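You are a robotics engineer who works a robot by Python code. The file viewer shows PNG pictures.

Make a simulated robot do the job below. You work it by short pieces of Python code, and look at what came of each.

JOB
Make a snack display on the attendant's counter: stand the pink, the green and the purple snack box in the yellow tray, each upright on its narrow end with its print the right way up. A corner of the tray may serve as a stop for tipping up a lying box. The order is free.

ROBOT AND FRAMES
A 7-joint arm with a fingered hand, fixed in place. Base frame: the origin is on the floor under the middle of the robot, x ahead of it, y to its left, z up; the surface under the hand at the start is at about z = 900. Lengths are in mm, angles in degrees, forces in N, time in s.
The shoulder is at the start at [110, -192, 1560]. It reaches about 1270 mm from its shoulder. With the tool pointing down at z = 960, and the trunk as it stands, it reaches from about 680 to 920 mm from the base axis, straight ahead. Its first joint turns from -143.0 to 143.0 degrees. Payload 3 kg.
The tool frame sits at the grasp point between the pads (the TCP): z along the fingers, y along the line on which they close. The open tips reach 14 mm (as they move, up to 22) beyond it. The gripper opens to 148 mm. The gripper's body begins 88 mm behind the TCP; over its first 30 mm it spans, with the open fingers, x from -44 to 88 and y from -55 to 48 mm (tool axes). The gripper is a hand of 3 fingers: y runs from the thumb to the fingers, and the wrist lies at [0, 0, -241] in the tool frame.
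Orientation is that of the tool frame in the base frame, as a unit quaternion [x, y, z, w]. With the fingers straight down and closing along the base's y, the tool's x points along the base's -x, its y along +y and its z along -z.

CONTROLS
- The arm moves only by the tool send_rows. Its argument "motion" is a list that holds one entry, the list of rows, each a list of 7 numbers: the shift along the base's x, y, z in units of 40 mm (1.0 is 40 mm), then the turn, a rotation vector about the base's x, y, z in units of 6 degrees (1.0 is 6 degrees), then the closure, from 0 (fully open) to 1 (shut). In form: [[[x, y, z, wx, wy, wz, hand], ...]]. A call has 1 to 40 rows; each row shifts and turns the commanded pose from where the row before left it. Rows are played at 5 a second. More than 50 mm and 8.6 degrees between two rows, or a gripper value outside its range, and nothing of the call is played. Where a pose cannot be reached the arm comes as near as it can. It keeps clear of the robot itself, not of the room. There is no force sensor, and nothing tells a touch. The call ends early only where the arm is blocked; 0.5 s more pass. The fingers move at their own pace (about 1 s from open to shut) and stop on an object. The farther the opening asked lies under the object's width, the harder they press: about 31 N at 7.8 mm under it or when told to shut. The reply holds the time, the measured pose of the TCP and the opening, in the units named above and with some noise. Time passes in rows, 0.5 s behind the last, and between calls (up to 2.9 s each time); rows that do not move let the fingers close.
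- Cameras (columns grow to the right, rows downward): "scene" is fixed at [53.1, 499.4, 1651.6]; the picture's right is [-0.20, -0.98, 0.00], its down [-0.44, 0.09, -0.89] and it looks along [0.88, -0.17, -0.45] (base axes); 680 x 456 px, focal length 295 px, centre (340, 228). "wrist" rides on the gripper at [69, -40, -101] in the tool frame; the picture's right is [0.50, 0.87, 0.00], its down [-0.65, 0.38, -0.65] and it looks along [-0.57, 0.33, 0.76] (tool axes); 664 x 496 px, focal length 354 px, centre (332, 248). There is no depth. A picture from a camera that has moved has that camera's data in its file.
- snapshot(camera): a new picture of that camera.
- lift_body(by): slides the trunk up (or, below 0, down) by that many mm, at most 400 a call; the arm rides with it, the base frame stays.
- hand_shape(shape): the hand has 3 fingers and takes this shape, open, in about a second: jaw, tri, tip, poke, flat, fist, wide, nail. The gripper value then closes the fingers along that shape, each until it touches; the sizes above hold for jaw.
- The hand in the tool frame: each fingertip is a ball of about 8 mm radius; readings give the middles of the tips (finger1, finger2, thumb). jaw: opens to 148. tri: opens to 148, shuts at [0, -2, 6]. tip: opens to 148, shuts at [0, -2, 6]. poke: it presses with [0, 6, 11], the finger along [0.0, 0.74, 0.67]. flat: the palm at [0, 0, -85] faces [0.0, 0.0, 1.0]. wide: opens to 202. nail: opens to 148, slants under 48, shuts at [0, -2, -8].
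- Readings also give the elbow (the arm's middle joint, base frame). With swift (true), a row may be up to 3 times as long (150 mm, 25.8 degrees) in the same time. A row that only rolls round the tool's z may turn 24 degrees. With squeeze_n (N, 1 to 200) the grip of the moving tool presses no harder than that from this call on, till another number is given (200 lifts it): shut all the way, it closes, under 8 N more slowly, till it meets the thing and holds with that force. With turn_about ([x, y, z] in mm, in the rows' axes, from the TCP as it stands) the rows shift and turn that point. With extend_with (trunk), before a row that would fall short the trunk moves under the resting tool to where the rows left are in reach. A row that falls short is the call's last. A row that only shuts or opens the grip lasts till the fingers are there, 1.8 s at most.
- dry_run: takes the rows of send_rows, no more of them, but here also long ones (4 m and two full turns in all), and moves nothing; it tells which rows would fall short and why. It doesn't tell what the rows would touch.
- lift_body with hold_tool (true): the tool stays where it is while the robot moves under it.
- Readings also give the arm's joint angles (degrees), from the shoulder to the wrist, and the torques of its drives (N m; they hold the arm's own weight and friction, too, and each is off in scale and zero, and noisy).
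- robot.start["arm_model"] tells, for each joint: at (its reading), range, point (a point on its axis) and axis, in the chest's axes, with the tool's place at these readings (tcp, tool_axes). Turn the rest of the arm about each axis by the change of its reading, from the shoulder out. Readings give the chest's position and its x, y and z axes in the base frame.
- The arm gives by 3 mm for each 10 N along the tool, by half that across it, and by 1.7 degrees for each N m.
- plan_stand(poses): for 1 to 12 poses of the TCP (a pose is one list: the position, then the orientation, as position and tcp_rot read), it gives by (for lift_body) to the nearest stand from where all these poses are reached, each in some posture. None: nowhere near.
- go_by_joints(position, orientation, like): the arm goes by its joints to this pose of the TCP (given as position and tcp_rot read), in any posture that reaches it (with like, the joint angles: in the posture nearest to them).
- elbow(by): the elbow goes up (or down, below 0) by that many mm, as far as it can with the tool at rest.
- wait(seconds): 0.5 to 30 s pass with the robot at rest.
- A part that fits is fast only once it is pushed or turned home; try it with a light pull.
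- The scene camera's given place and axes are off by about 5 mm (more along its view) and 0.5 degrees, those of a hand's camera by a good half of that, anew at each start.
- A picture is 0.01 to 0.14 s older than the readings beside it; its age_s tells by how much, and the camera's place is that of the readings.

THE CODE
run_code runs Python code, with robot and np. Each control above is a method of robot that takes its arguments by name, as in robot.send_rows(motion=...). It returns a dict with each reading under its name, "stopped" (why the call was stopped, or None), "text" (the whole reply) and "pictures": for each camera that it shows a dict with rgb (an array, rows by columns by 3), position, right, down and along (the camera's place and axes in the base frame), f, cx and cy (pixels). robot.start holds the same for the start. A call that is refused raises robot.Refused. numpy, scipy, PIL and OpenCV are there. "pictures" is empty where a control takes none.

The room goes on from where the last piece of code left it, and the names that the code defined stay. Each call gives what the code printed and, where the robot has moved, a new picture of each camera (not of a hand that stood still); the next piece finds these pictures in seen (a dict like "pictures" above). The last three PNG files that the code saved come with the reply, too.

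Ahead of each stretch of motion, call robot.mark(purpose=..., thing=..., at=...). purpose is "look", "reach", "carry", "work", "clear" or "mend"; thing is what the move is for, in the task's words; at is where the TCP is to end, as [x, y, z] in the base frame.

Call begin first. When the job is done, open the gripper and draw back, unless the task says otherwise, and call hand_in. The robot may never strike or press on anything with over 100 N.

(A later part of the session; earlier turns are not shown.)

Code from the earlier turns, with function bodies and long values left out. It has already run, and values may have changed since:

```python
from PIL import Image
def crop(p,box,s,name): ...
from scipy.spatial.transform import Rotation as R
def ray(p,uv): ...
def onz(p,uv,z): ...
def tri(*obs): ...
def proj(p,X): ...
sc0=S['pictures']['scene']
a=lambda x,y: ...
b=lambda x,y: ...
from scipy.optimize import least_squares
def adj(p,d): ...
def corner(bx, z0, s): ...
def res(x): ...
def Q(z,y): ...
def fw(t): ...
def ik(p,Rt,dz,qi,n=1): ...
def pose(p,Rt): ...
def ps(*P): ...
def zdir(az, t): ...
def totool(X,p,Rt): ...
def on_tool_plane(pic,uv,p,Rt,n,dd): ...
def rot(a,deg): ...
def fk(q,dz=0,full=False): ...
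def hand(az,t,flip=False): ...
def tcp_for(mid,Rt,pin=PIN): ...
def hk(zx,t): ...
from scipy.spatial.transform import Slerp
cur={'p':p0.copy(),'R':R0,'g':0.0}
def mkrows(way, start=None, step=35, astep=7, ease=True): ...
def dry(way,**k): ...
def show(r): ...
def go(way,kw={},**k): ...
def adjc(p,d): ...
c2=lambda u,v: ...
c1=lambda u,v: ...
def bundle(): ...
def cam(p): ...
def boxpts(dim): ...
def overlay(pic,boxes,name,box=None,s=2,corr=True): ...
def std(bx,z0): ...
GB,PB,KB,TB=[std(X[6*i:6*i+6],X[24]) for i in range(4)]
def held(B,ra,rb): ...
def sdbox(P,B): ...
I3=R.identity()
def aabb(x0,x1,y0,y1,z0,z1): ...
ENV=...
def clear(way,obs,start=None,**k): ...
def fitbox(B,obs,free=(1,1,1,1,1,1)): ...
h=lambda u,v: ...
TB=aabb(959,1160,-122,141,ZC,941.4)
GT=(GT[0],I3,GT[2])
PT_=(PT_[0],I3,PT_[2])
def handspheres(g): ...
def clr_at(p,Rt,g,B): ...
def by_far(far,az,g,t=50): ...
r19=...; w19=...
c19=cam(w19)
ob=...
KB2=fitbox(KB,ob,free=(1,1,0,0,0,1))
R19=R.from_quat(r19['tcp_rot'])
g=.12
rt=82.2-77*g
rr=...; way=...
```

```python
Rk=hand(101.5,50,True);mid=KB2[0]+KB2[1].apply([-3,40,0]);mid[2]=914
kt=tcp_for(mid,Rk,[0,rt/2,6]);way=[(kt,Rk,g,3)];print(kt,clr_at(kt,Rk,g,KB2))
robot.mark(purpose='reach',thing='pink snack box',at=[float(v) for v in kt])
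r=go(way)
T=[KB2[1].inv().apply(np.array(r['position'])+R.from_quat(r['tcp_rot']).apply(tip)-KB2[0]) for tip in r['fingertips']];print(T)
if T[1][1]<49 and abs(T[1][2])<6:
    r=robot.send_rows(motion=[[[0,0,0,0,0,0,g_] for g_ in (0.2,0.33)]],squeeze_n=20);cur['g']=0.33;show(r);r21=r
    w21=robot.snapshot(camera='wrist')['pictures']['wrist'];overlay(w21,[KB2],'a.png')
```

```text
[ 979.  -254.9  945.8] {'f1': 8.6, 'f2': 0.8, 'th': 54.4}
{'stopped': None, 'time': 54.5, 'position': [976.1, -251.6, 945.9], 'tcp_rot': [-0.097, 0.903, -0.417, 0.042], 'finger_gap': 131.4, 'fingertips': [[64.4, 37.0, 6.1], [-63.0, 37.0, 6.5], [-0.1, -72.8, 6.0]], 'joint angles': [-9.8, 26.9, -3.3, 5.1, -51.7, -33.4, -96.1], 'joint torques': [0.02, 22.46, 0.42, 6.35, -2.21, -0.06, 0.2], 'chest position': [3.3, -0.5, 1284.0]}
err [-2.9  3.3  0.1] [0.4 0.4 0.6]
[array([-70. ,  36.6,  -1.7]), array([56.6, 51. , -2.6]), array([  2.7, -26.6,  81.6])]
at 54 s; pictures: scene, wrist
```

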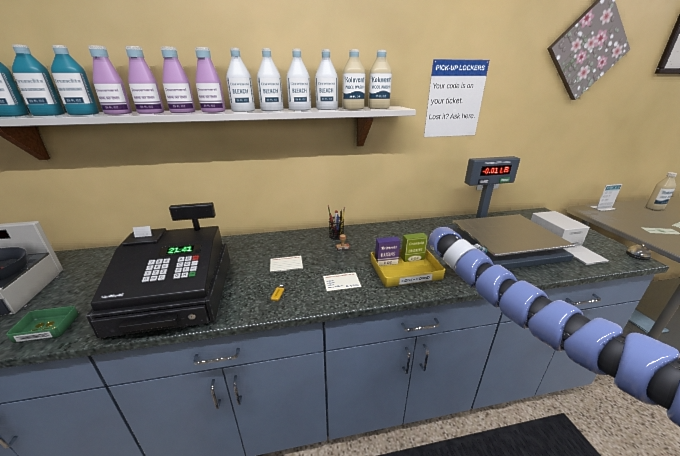

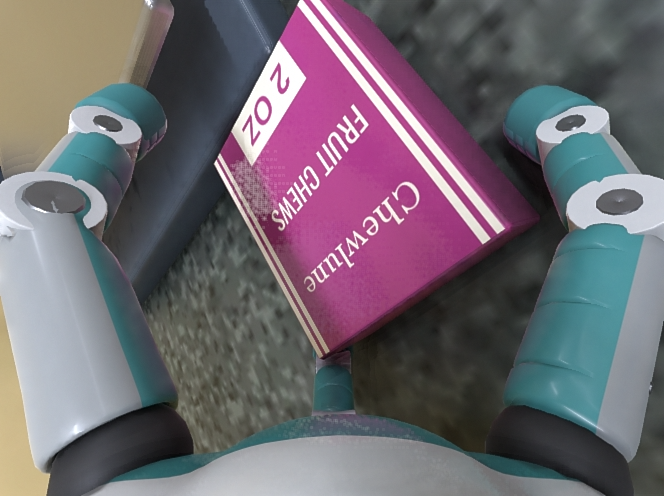

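```python
cur.update(p=np.array(r['position']),R=R.from_quat(r['tcp_rot']))
Rk=cur['R'];kt=cur['p']+KB2[1].apply([3,-5.5,0]);way=[(kt,Rk,g,3.5)];print(kt,clr_at(kt,Rk,g,KB2))
rr=robot.dry_run(motion=[mkrows(way)[0]]);print(rr['text'])
if 'every row' in rr['text']:
    robot.mark(purpose='reach',thing='pink snack box',at=[float(v) for v in kt])
    r=go(way)
    T=[KB2[1].inv().apply(np.array(r['position'])+R.from_quat(r['tcp_rot']).apply(tip)-KB2[0]) for tip in r['fingertips']];print(T)
    if T[1][1]<49 and abs(T[1][2])<6:
        r=robot.send_rows(motion=[[[0,0,0,0,0,0,g_] for g_ in (0.2,0.33)]],squeeze_n=20);cur['g']=0.33;show(r);r21=r
        w21=robot.snapshot(camera='wrist')['pictures']['wrist'];overlay(w21,[KB2],'a.png')
```

```text
[ 979.6 -256.8  945.9] {'f1': 8.5, 'f2': 0.5, 'th': 54.1}
every row is in reach
fingertips at the last pose, as now bent (base frame): [[914.0, -252.0, 914.0], [1038.0, -225.0, 914.0], [991.0, -308.0, 998.0]]
{'stopped': None, 'time': 56.1, 'position': [978.5, -257.3, 945.1], 'tcp_rot': [-0.097, 0.903, -0.417, 0.042], 'finger_gap': 131.4, 'fingertips': [[64.4, 37.0, 6.1], [-63.0, 37.0, 6.5], [-0.1, -72.8, 6.0]], 'joint angles': [-9.6, 27.3, -3.0, 4.3, -51.2, -32.9, -95.2], 'joint torques': [-0.18, 19.27, 0.92, 8.78, -2.16, -0.27, 0.18], 'chest position': [3.4, -0.5, 1284.0]}
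err [-1.1 -0.5 -0.8] [0. 0. 0.]
[array([-68.1,  30.7,  -2.5]), array([58.5, 45.1, -3.4]), array([  4.6, -32.5,  80.8])]
{'stopped': None, 'time': 58.3, 'position': [978.7, -257.2, 945.3], 'tcp_rot': [-0.097, 0.903, -0.417, 0.042], 'finger_gap': 105.7, 'fingertips': [[56.1, 31.9, 5.5], [-54.7, 33.0, 5.2], [0.2, -58.0, 5.5]], 'joint angles': [-9.7, 27.4, -3.0, 4.3, -51.2, -32.9, -95.2], 'joint torques': [0.12, 23.06, 0.62, 6.81, -2.48, 0.19, 0.19], 'chest position': [3.4, -0.5, 1284.0]}
at 58 s; pictures: scene, wrist, a.png
```

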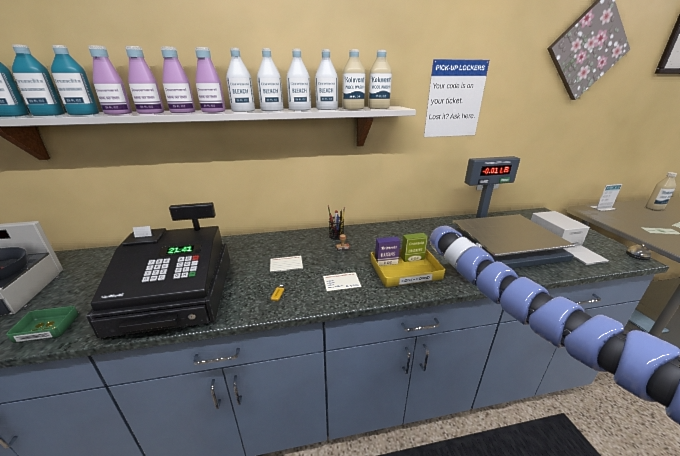

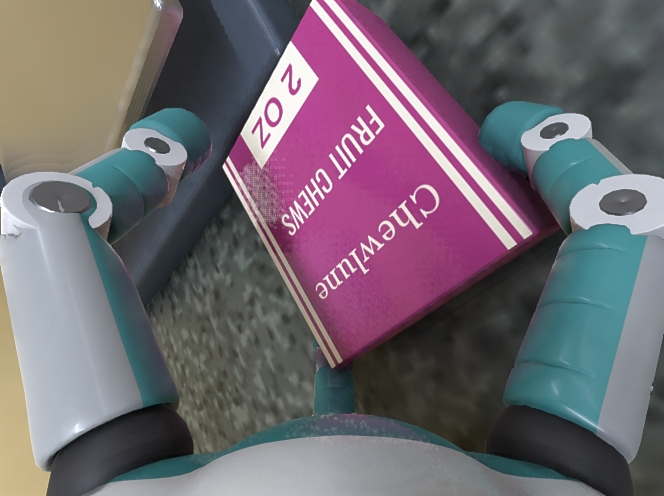

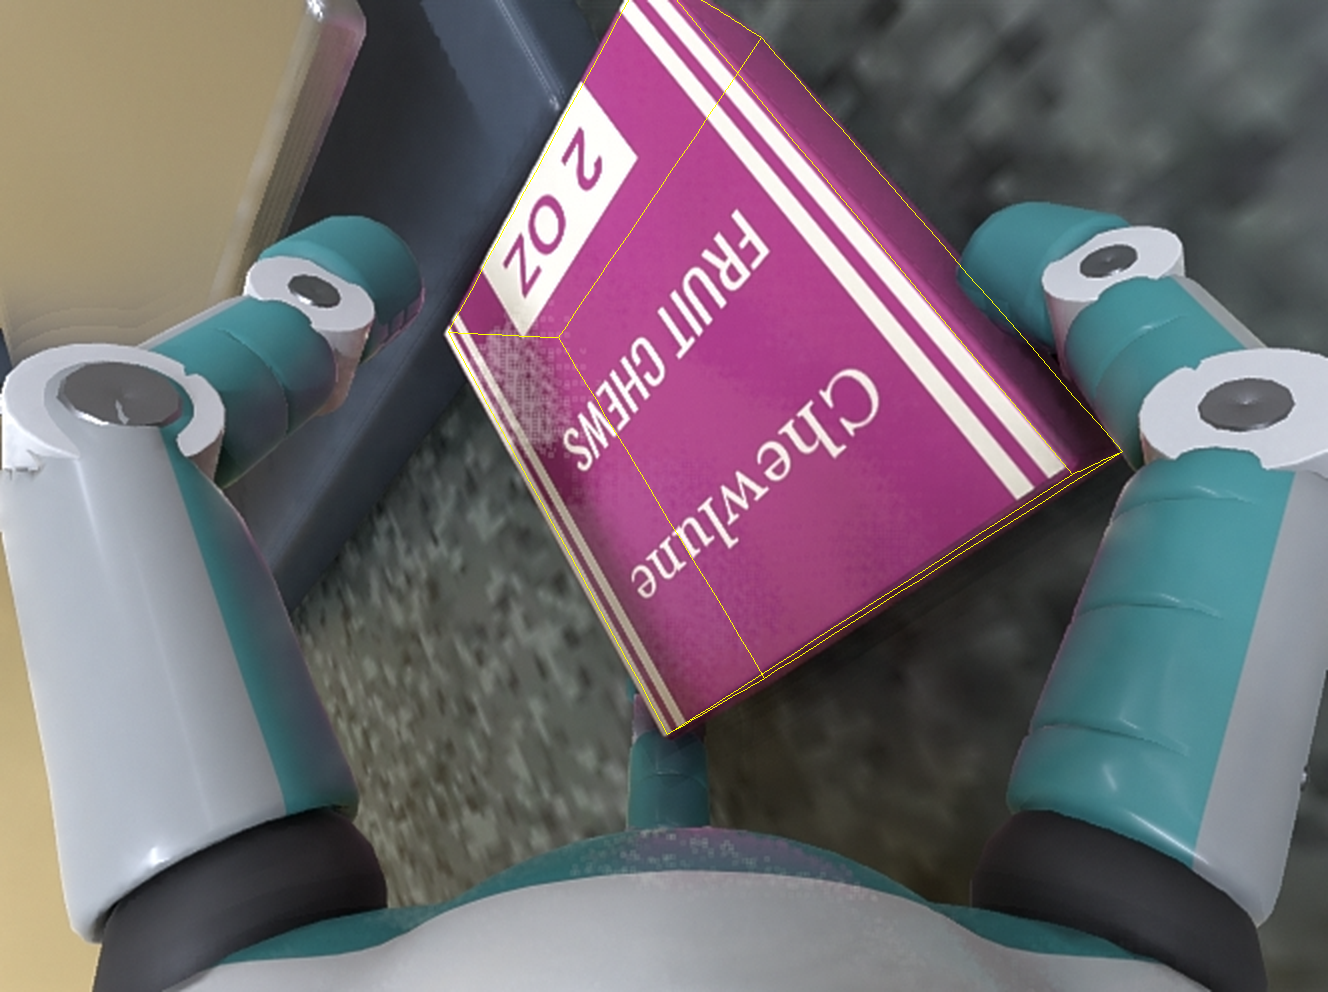

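```python
Rz=lambda d:R.from_euler('z',d,degrees=True)
way=[(cur['p']+[-6,8,10],Rz(1)*cur['R'],.33,7),(cur['p']+[-16,24,48],Rz(7)*cur['R'],.33,16)]
rr=robot.dry_run(motion=[mkrows(way)[0]]);print(rr['text'])
if 'every row' in rr['text']:
    robot.mark(purpose='carry',thing='pink snack box',at=[975.,10.,985.])
    r=go(way);r22=r
    w22=robot.snapshot(camera='wrist')['pictures']['wrist'];overlay(w22,[held(KB2,r21,r22)],'a.png')
```

```text
every row is in reach
fingertips at the last pose, as now bent (base frame): [[909.0, -238.0, 968.0], [1010.0, -202.0, 968.0], [978.0, -273.0, 1035.0]]
{'stopped': None, 'time': 62.1, 'position': [963.7, -233.8, 993.2], 'tcp_rot': [-0.151, 0.894, -0.416, 0.068], 'finger_gap': 104.1, 'fingertips': [[53.5, 29.6, 6.2], [-54.2, 29.9, 5.3], [0.2, -58.0, 5.5]], 'joint angles': [-9.2, 23.9, -5.5, 11.5, -56.9, -35.6, -112.9], 'joint torques': [-0.2, 22.66, 0.64, 7.65, -2.41, 0.48, 0.22], 'chest position': [3.3, -0.5, 1284.0]}
err [ 0.1 -1.  -0.7] [-0.3 -0.2 -0.1]
at 62 s; pictures: scene, wrist, a.png
```

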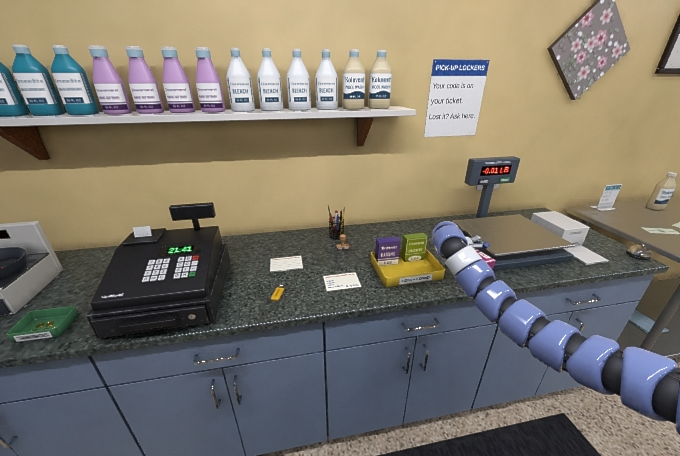

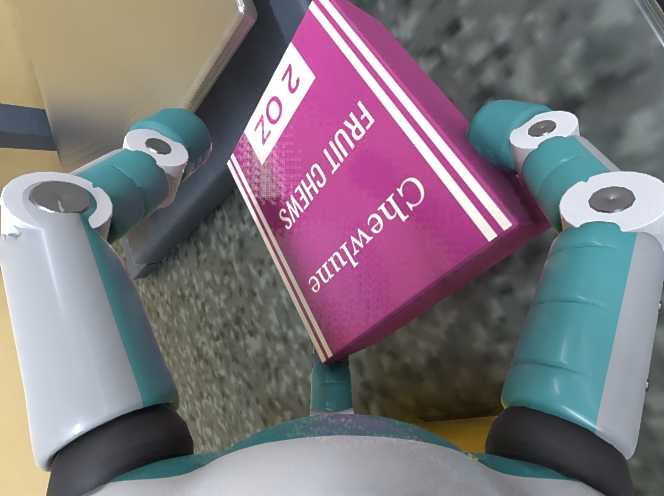

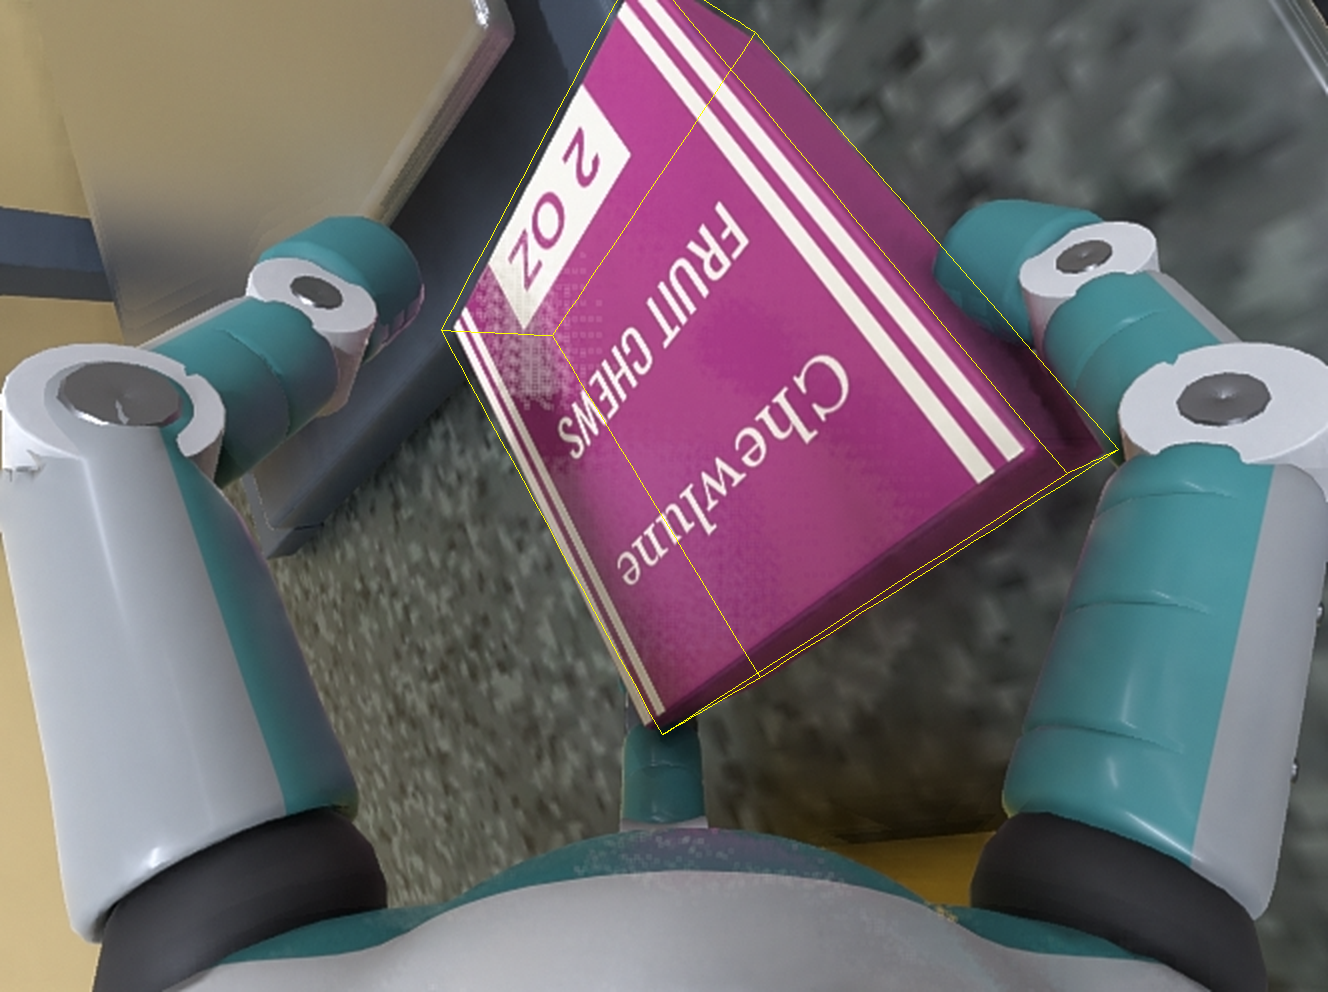

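```python
c22=cam(w22)
ob=[(c22,(1,-1,1),h(453,325)),(c22,(1,1,1),h(651,728)),(c22,(-1,1,1),h(1033,445)),(c22,(-1,1,0),h(1112,455)),(c22,(-1,-1,0),h(755,33))]
KH=fitbox(held(KB2,r21,r22),ob)
U=R.from_matrix(np.c_[[0,0,-1],[-1,0,0],[0,1,0]])
KU=(KH[0],KH[1]*U,np.array([38.8,97.9,119.]))
R22=R.from_quat(r22['tcp_rot']);p22=np.array(r22['position'])
for tip in r22['fingertips']: print('tip in box',KU[1].inv().apply(p22+R22.apply(tip)-KU[0]))
def place(KU,p_,R_,ctr):
    D=KU[1].inv();return np.array(ctr)+D.apply(p_-KU[0]),D*R_
kb,Rkb=place(KU,p22,R22,[994,10,900.4+59.5]);print(kb,Rkb.as_matrix().round(2)*100)
def boxclear(way,KU,p_,R_,obs,**k):
    rows,PP,RR=mkrows(way,**k);res={}
    g_=np.array([[u,v,w] for u in(-.5,.5) for v in np.linspace(-.5,.5,7) for w in np.linspace(-.5,.5,7)])*KU[2]
    L=R_.inv().apply(KU[0]+KU[1].apply(g_)-p_)
    for i in range(1,len(PP)):
        P=PP[i]+RR[i].apply(L)
        for n,B in {**ENV,**obs}.items():
            d=sdbox(P,B).min()
            if n not in res or d<res[n][0]: res[n]=(round(float(d),1),i)
    print('box',{n:v for n,v in res.items() if v[0]<45})
SL=Slerp([0,1],R.concatenate([cur['R'],Rkb]))
way=[(np.array([955,-200,1040]),SL(.22),.33),(np.array([955,-100,1058]),SL(.62),.33),(kb+[-2,-8,68],SL(.97),.33),(kb+[0,0,55],Rkb,.33,15)]
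OBS={'green':GT,'purple':PT_}
clear(way,OBS);boxclear(way,KU,p22,R22,OBS)
print(robot.dry_run(motion=[mkrows(way+[(kb,Rkb,.33)])[0]])['text'])
for gg in(.33,.2,.12,.06): print(gg,clr_at(kb,Rkb,gg,ENV['near']),clr_at(kb,Rkb,gg,ENV['counter']))
```

```text
ctr [ 970.  -254.2  963.9] shift/rot [ 0.6 -2.   0.2  3.7  2.4  0.7] rms 2.1
tip in box [ 0.6 56.4 30.1]
tip in box [ -1.2 -50.6  42.1]
tip in box [-71.3  -1.  -15.3]
[966.3  12.2 983.1] [[  1.  81.  59.]
 [ 99.   5.  -9.]
 [-10.  59. -80.]]
20 rows {}
box {'near': (12.0, 13), 'right': (18.4, 11), 'scale': (32.5, 1), 'plate': (38.0, 1)}
every row is in reach
fingertips at the last pose, as now bent (base frame): [[995.0, 66.0, 990.0], [994.0, -41.0, 1002.0], [924.0, 9.0, 944.0]]
0.33 {'f1': 47.9, 'f2': 56.2, 'th': 25.9} {'f1': 85.2, 'f2': 95.4, 'th': 40.2}
0.2 {'f1': 51.9, 'f2': 61.4, 'th': 33.8} {'f1': 87.2, 'f2': 99.2, 'th': 34.3}
0.12 {'f1': 54.4, 'f2': 64.6, 'th': 38.8} {'f1': 88.5, 'f2': 101.6, 'th': 30.7}
0.06 {'f1': 56.2, 'f2': 67.0, 'th': 42.5} {'f1': 89.4, 'f2': 103.3, 'th': 28.0}
at 62 s; pictures: scene, wrist
```

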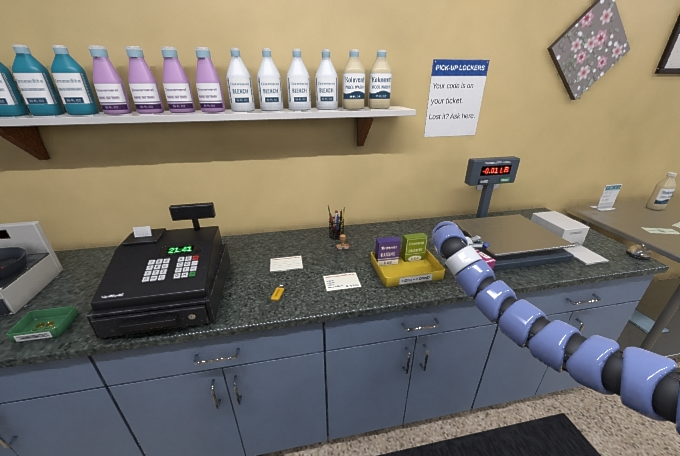

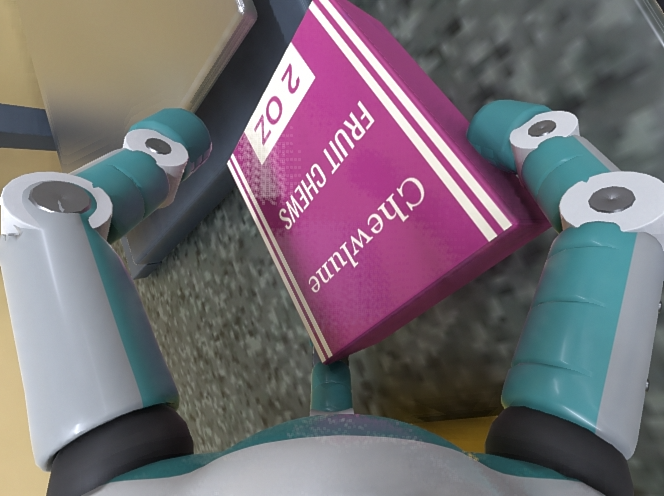

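```python
kb,Rkb=place(KU,p22,R22,[1000,10,900.4+59.5])
way=[(np.array([955,-200,1045]),SL(.22),.33),(np.array([957,-105,1070]),SL(.62),.33),(kb+[-2,-10,78],SL(.97),.33),(kb+[0,0,58],Rkb,.33,15)]
clear(way,OBS);boxclear(way,KU,p22,R22,OBS)
rr=robot.dry_run(motion=[mkrows(way)[0]]);print(rr['text'])
if 'every row' in rr['text']:
    robot.mark(purpose='carry',thing='pink snack box',at=[float(v) for v in kb])
    r=go(way);r23=r
    w23=robot.snapshot(camera='wrist')['pictures']['wrist'];overlay(w23,[held(KU,r22,r23),TB],'a.png')
    crop(robot.snapshot(camera='scene')['pictures']['scene'],(350,200,500,310),7,'b.png')
```

```text
21 rows {}
box {'near': (23.3, 21), 'right': (28.4, 12), 'scale': (32.7, 1), 'plate': (38.0, 1)}
every row is in reach
fingertips at the last pose, as now bent (base frame): [[1001.0, 66.0, 1048.0], [1000.0, -41.0, 1060.0], [929.0, 8.0, 1003.0]]
{'stopped': None, 'time': 67.1, 'position': [973.1, 12.3, 1042.1], 'tcp_rot': [0.667, 0.678, 0.178, 0.253], 'finger_gap': 103.7, 'fingertips': [[51.8, 30.9, 6.1], [-53.2, 29.8, 6.1], [0.2, -58.0, 5.5]], 'joint angles': [-62.5, 25.6, 31.5, 11.1, 4.0, -30.8, 4.5], 'joint torques': [-0.28, 16.31, 3.97, 6.65, -0.63, 0.36, 0.22], 'chest position': [3.2, -0.8, 1269.6]}
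err [0.8 0.1 1. ] [-0.1  0.6 -0.3]
at 67 s; pictures: scene, wrist, a.png, b.png
```

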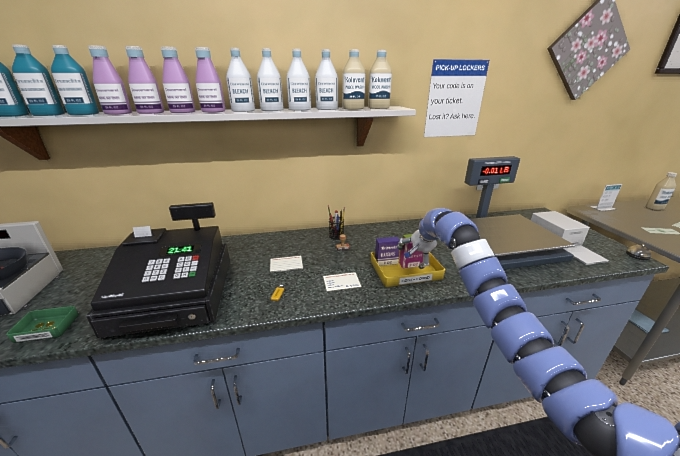

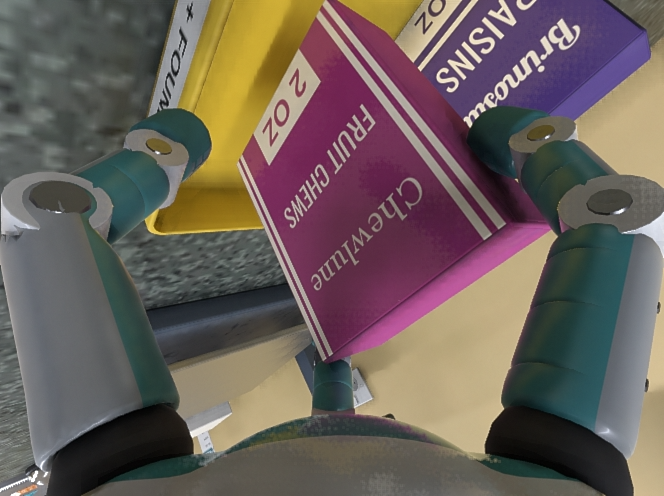

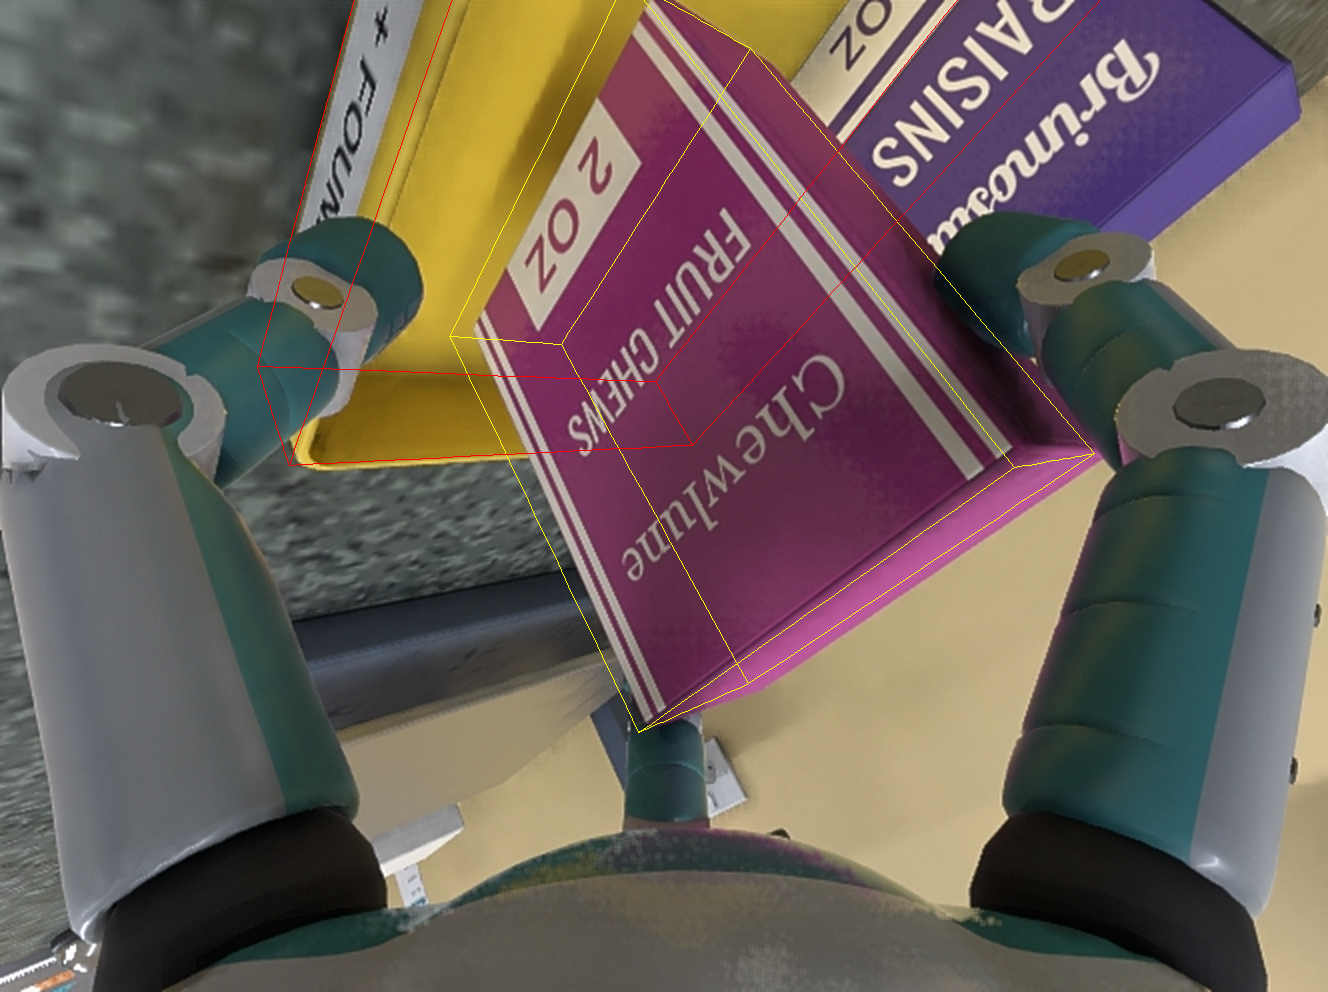

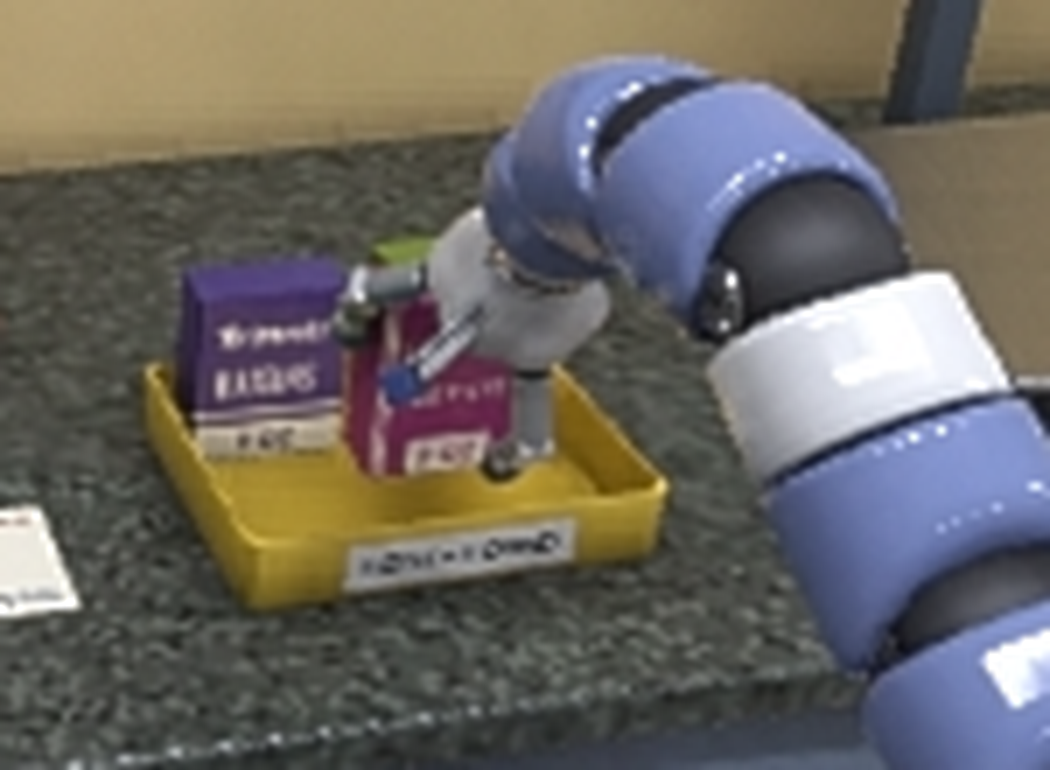

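```python
import cv2
f19=[(547,67),(597,138),(494,313),(453,248),(932,456),(975,425),(643,680),(622,688)]
f23=[(599,99),(641,161),(538,331),(508,268),(967,480),(1012,447),(665,712),(645,722)]
def refine(pic,uvs):
    gray=cv2.cvtColor(pic['rgb'],cv2.COLOR_RGB2GRAY);c=np.array([[u/2-.5,v/2-.5] for u,v in uvs],np.float32).reshape(-1,1,2)
    return cv2.cornerSubPix(gray,c,(2,2),(-1,-1),(3,30,.01)).reshape(-1,2)+.5
u19=refine(w19,f19);u23=refine(w23,f23);print((u19*2-f19).T,(u23*2-f23).T)
KU19=(KB2[0],KB2[1]*U,KU[2])
LP=np.array([KU19[1].inv().apply(onz(c19,uv,KB2[0][2]+19.4)-KU19[0]) for uv in u19]);print(LP)
def fitpts(B,c,L,uv):
    f=least_squares(lambda d:(proj(c,B[0]+d[:3]+(R.from_rotvec(np.radians(d[3:]))*B[1]).apply(L))-uv).ravel(),np.zeros(6))
    d=f.x;b_=(B[0]+d[:3],R.from_rotvec(np.radians(d[3:]))*B[1],B[2]);print('ctr',b_[0],'rot',np.degrees(b_[1].as_rotvec()),'rms',np.sqrt(np.mean(f.fun**2)).round(2));return b_
c23=cam(w23)
K23=fitpts(held(KU,r22,r23),c23,LP,u23)
fitbox(K23,[(c23,(-1,-1,0),h(474,327)),(c23,(-1,-1,1),h(648,727)),(c23,(-1,1,1),h(1020,441)),(c23,(1,1,1),h(1105,457)),(c23,(1,1,0),h(757,50)),(c23,(1,-1,1),h(762,688))])
overlay(w23,[K23],'a.png')
```

```text
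[[-3.5 -0.5 -1.6 -0.6  1.4  0.3 -0.6  2. ]
 [-2.9 -0.   1.2 -2.6  1.   0.5 -3.4  2.5]] [[-2.1  0.8  0.2 -1.6  0.8  0.6  0.   0.7]
 [-1.8  2.4  0.4 -0.2  0.5 -0.5  0.   0.4]]
[[-19.4  24.7 -59.3]
 [-19.4  24.9 -34.8]
 [-19.4 -26.1 -35.5]
 [-19.4 -26.3 -60. ]
 [-19.4  40.1  59.2]
 [-19.4  47.8  59.2]
 [-19.4 -41.8  58.9]
 [-19.4 -49.6  58.9]]
ctr [1004.5   12.2 1018.5] rot [-0.8 -2.8  0.4] rms 0.99
ctr [1003.2   11.5 1018.5] shift/rot [-1.3 -0.7 -0.  -0.   0.9 -0.1] rms 2.45
at 67 s; pictures: a.png
```

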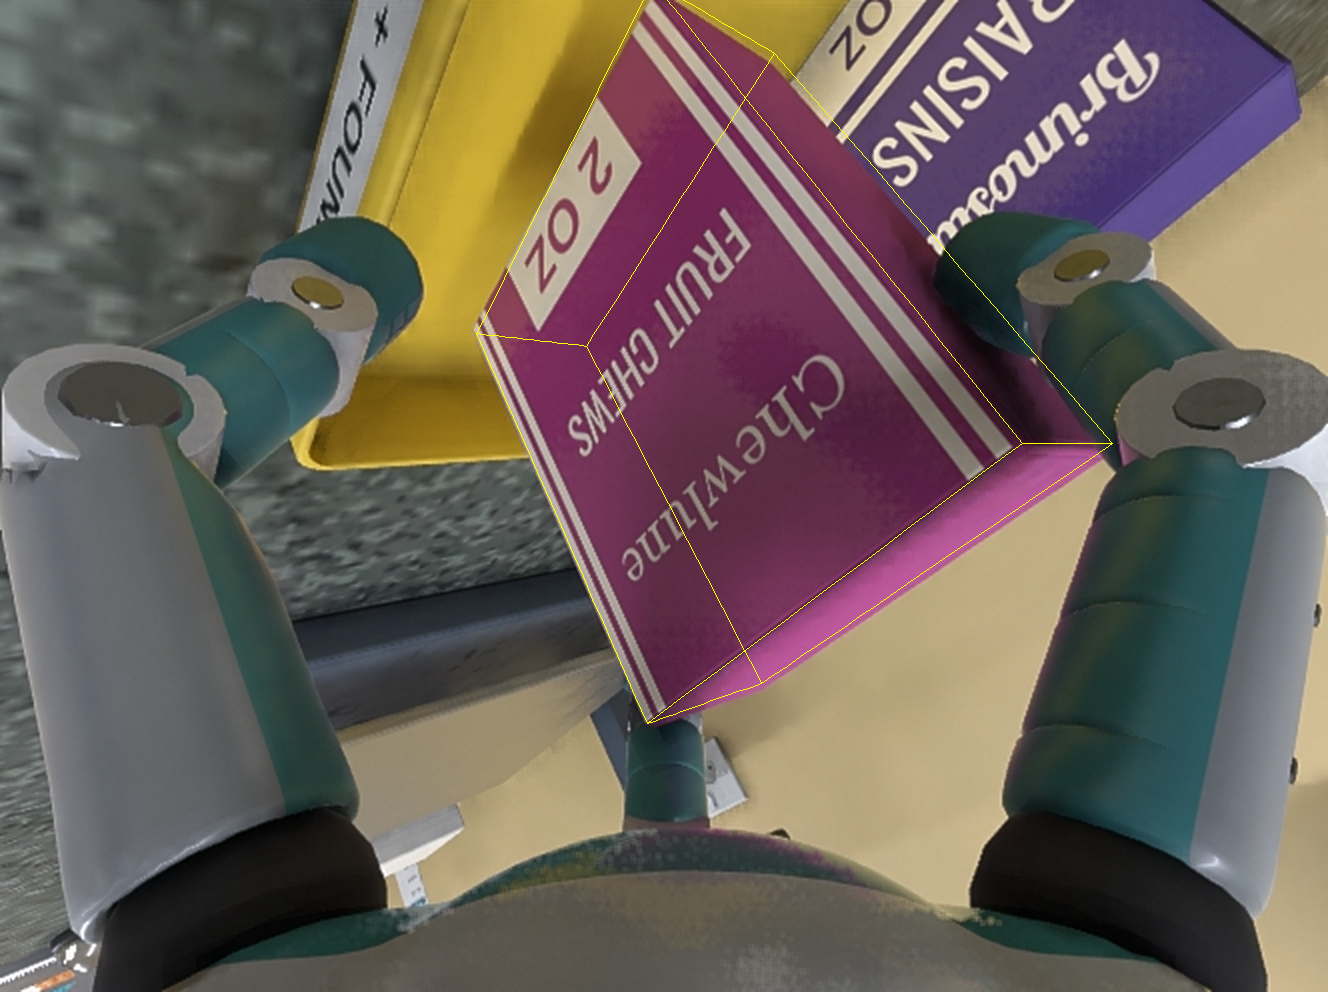

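```python
K23=(K23[0]+[-.6,-.3,0],R.from_rotvec(np.radians([-.8,-2.4,.3])),K23[2])
R23=R.from_quat(r23['tcp_rot']);p23=np.array(r23['position'])
kb,Rkb=place(K23,p23,R23,[1002,10,900.4+59.5+.5]);print(kb)
way=[(kb+[0,0,14],Rkb,.33),(kb,Rkb,.33,6)]
clear(way,OBS,step=18);boxclear(way,K23,p23,R23,OBS,step=18)
rr=robot.dry_run(motion=[mkrows(way,step=18)[0]]);print(rr['text'])
if 'every row' in rr['text']:
    robot.mark(purpose='carry',thing='pink snack box',at=[float(v) for v in kb])
    r=go(way,step=18);r24=r
    w24=robot.snapshot(camera='wrist')['pictures']['wrist'];overlay(w24,[held(K23,r23,r24),TB],'a.png')
```

```text
[972.2  10.3 985.3]
6 rows {'counter': (44.7, 'th', 6), 'near': (22.7, 'th', 6)}
box {'counter': (4.5, 6), 'near': (18.6, 3), 'floor': (0.4, 6)}
every row is in reach
fingertips at the last pose, as now bent (base frame): [[1003.0, 62.0, 992.0], [1000.0, -43.0, 1002.0], [927.0, 7.0, 949.0]]
{'stopped': None, 'time': 69.0, 'position': [972.7, 9.1, 985.5], 'tcp_rot': [0.677, 0.678, 0.164, 0.234], 'finger_gap': 103.7, 'fingertips': [[51.8, 30.9, 6.1], [-52.1, 30.1, 5.4], [0.2, -58.0, 5.5]], 'joint angles': [-59.2, 23.8, 30.1, 11.3, 7.8, -30.8, 7.7], 'joint torques': [0.36, 15.3, 5.4, 8.02, -0.84, 0.63, 0.21], 'chest position': [2.9, -0.1, 1272.4]}
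err [ 0.5 -1.2  0.2] [-0.2  0.4 -0.5]
at 69 s; pictures: scene, wrist, a.png
```

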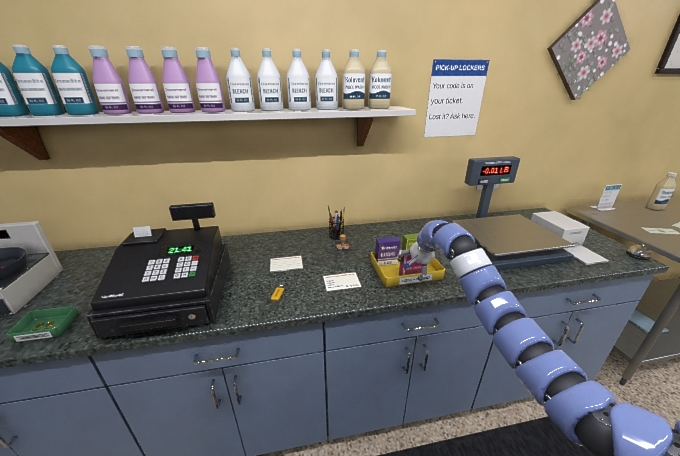

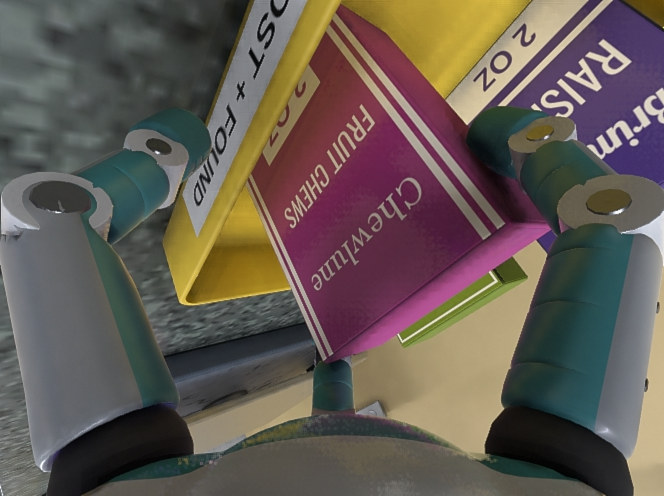

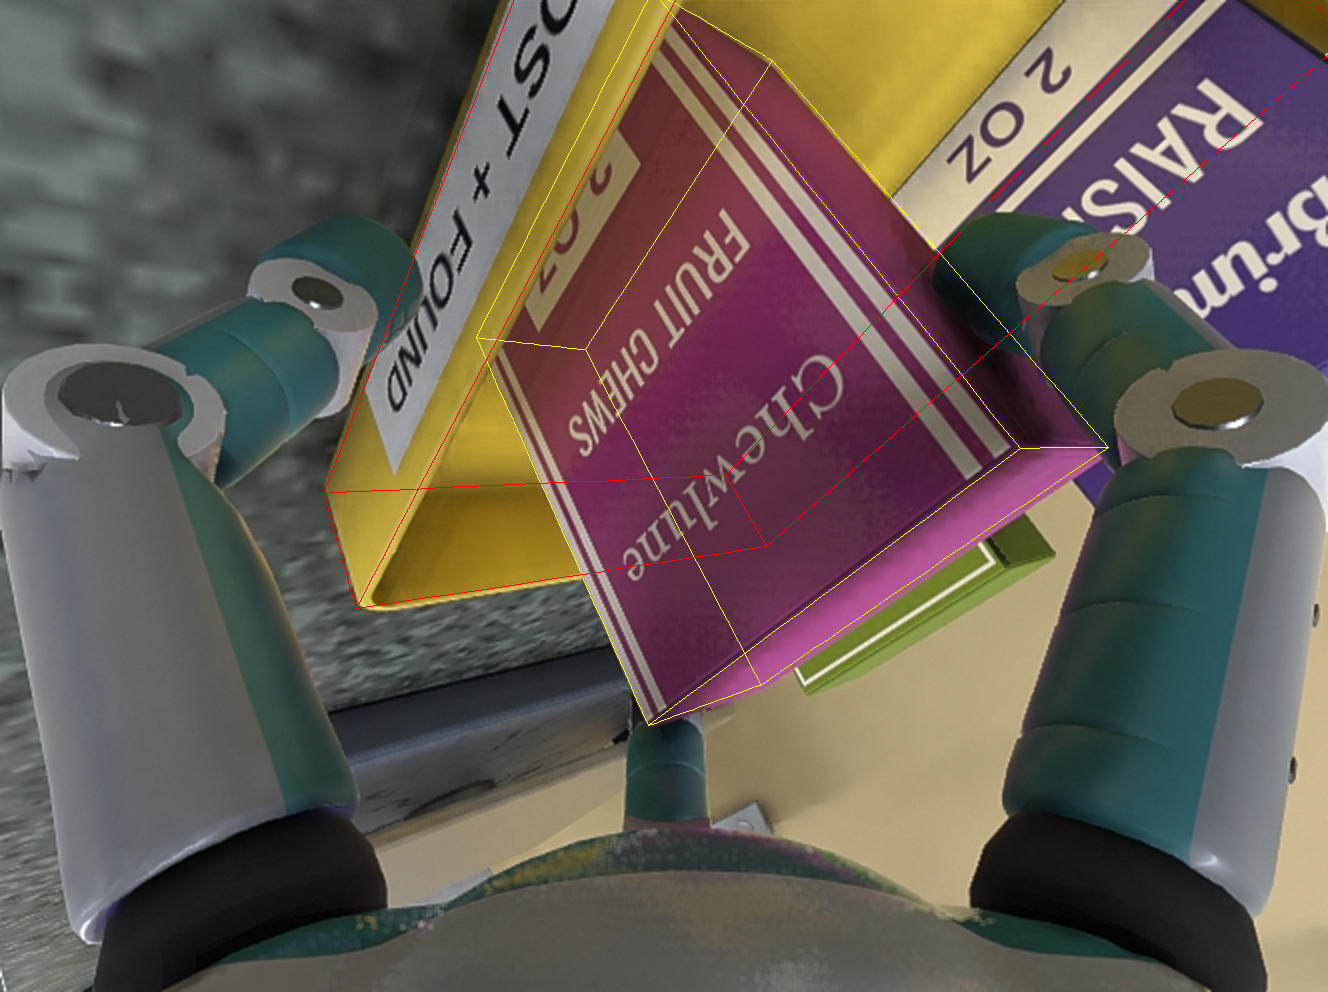

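```python
robot.mark(purpose='clear',thing='pink snack box',at=[float(v) for v in kb+[-30,0,50]])
dd=Rkb.apply([0,-1,0])
steps=[(np.array([0,0,-1.2]),.33),(dd*1.7,.25),(dd*1.7,.18),(np.array([-1.5,0,0]),.12),(np.array([-1.5,0,0]),.06),(np.zeros(3),.04),(np.zeros(3),.04),(np.zeros(3),.04)]
r=robot.send_rows(motion=[[[float(v) for v in d_/40]+[0,0,0,g_] for d_,g_ in steps]]);show(r);cur.update(p=kb+sum(d_ for d_,_ in steps),g=.04)
w25=robot.snapshot(camera='wrist')['pictures']['wrist'];overlay(w25,[held(K23,r23,r24),TB],'a.png')
```

```text
{'stopped': None, 'time': 71.5, 'position': [967.3, 9.9, 981.8], 'tcp_rot': [0.676, 0.679, 0.165, 0.235], 'finger_gap': 138.5, 'fingertips': [[63.0, 38.8, 8.1], [-64.4, 39.6, 7.0], [-0.5, -79.0, 5.7]], 'joint angles': [-60.2, 23.2, 31.0, 11.7, 9.9, -31.0, 8.5], 'joint torques': [0.35, 14.83, 5.74, 6.97, -0.78, 0.39, 0.2], 'chest position': [2.8, -0.1, 1272.4]}
at 72 s; pictures: scene, wrist, a.png
```

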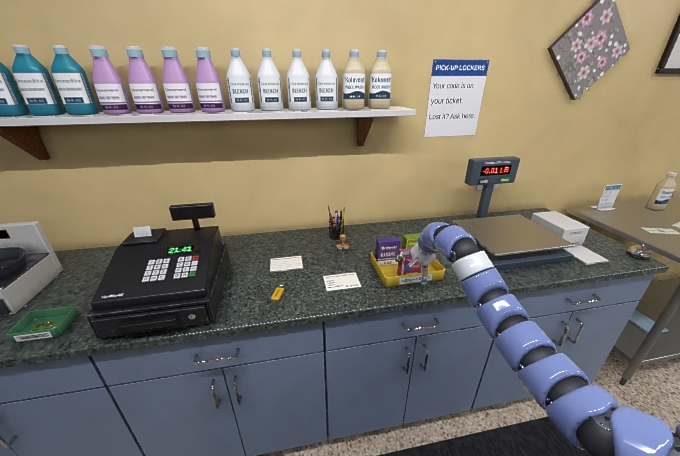

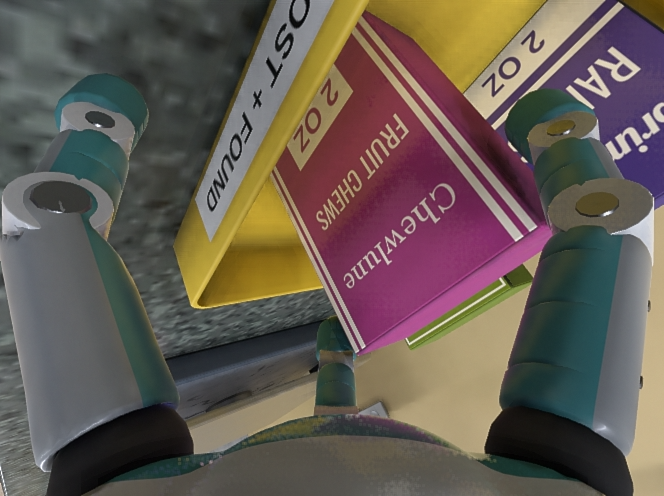

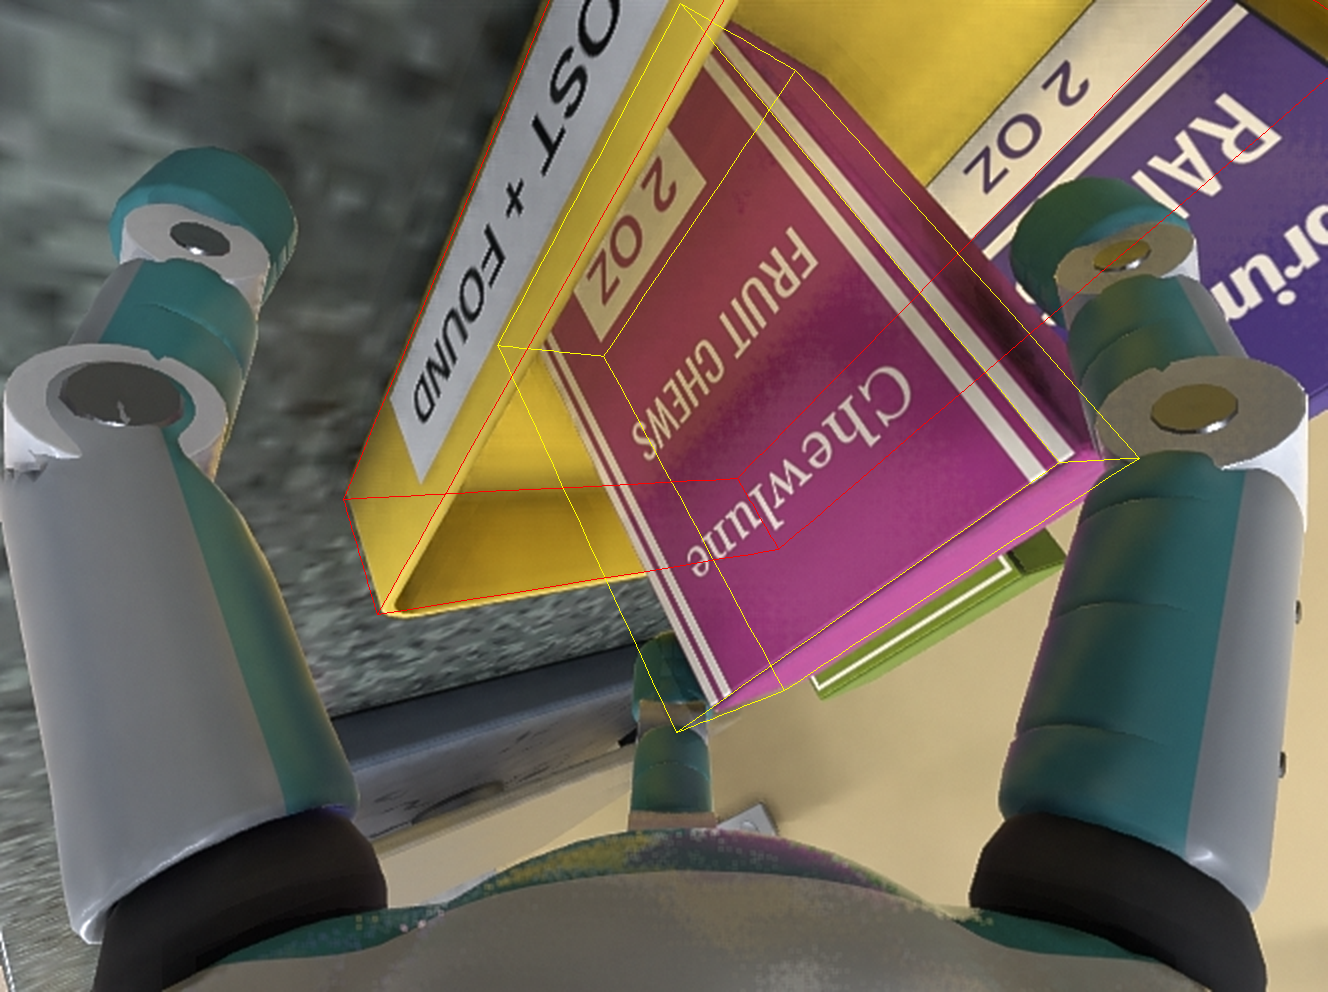

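```python
KT=(np.array([1013,10,960.]),I3,KU[2])
way=[(cur['p']+[-28,0,42],Rkb,.02,20),(np.array([880,-15,1110.]),Rkb,0)]
clear(way,{**OBS,'pink':KT},step=30)
rr=robot.dry_run(motion=[mkrows(way,step=30)[0]]);print(rr['text'])
if 'every row' in rr['text']:
    robot.mark(purpose='clear',thing='pink snack box',at=[880.,-15.,1110.])
    r=go(way,step=30)
    w26=robot.snapshot(camera='wrist')['pictures']['wrist'];overlay(w26,[KT,GT,PT_,TB],'a.png')
    sF=robot.snapshot(camera='scene')['pictures']['scene'];crop(sF,(350,200,500,310),7,'b.png')
    dif=np.abs(sF['rgb'].astype(float)-sc0['rgb']).mean(2);Image.fromarray(np.clip(dif*3,0,255).astype(np.uint8)).resize((1360,912)).save('c.png')
```

```text
8 rows {'counter': (30.9, 'th', 0.25), 'pink': (7.1, 'f2', 0.25)}
would fall short: row 7, 8 (row 7: joint 3, 6 at its end (1 is at the shoulder); short by 7.0 mm and 0.0 degrees; another posture of the arm reaches the last pose; with extend_with the robot looks for a place from which the rows are in reach)
fingertips at the last pose, as now bent (base frame): [[919.0, 49.0, 1120.0], [917.0, -81.0, 1133.0], [818.0, -19.0, 1063.0]]
at 72 s; pictures: scene, wrist
```

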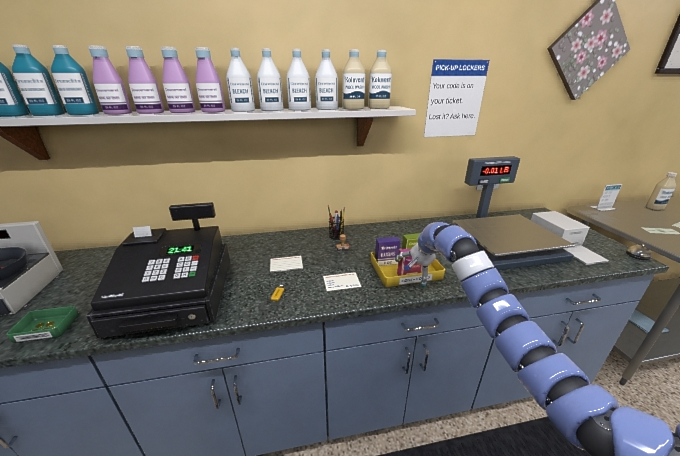

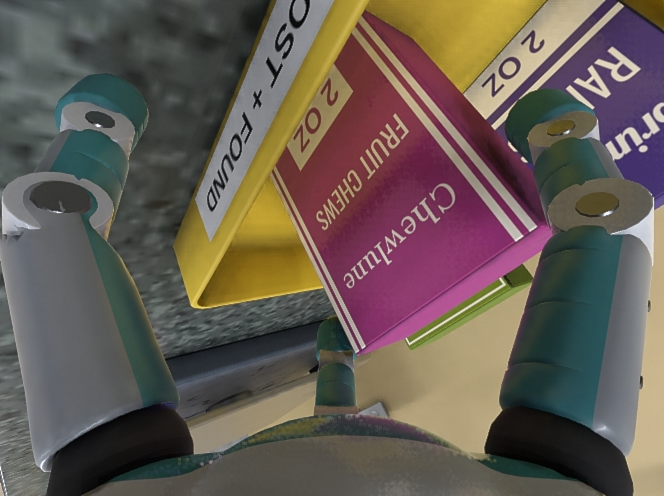

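```python
for end in ([915,-5,1120],[925,0,1120],[930,0,1100]):
    way=[(cur['p']+[-26,0,42],Rkb,.02,20),(np.array(end,float),Rkb,0)]
    clear(way,{**OBS,'pink':KT},step=30)
    rr=robot.dry_run(motion=[mkrows(way,step=30)[0]]);print(rr['text'])
    if 'every row' in rr['text']:
        robot.mark(purpose='clear',thing='pink snack box',at=[float(v) for v in end])
        r=go(way,step=30)
        w26=robot.snapshot(camera='wrist')['pictures']['wrist'];overlay(w26,[KT,GT,PT_,TB],'a.png')
        sF=robot.snapshot(camera='scene')['pictures']['scene'];crop(sF,(350,200,500,310),7,'b.png')
        dif=np.abs(sF['rgb'].astype(float)-sc0['rgb']).mean(2);Image.fromarray(np.clip(dif*3,0,255).astype(np.uint8)).resize((1360,912)).save('c.png');break
```

```text
7 rows {'counter': (31.0, 'th', 0.25), 'pink': (7.2, 'f2', 0.25)}
every row is in reach
fingertips at the last pose, as now bent (base frame): [[954.0, 59.0, 1130.0], [952.0, -71.0, 1143.0], [852.0, -9.0, 1073.0]]
{'stopped': None, 'time': 73.5, 'position': [916.1, -6.0, 1120.4], 'tcp_rot': [0.676, 0.679, 0.165, 0.235], 'finger_gap': 148.0, 'fingertips': [[71.0, 40.4, 6.2], [-71.7, 40.6, 6.2], [-0.7, -81.4, 6.3]], 'joint angles': [-55.9, 24.4, 31.0, 17.5, 11.0, -39.2, 7.3], 'joint torques': [0.23, 13.9, 4.14, 5.56, -0.74, 0.45, 0.2], 'chest position': [2.1, -0.5, 1271.9]}
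err [ 1.1 -1.   0.4] [-0.2  0.2 -0.3]
at 73 s; pictures: scene, wrist, a.png, b.png, c.png
```

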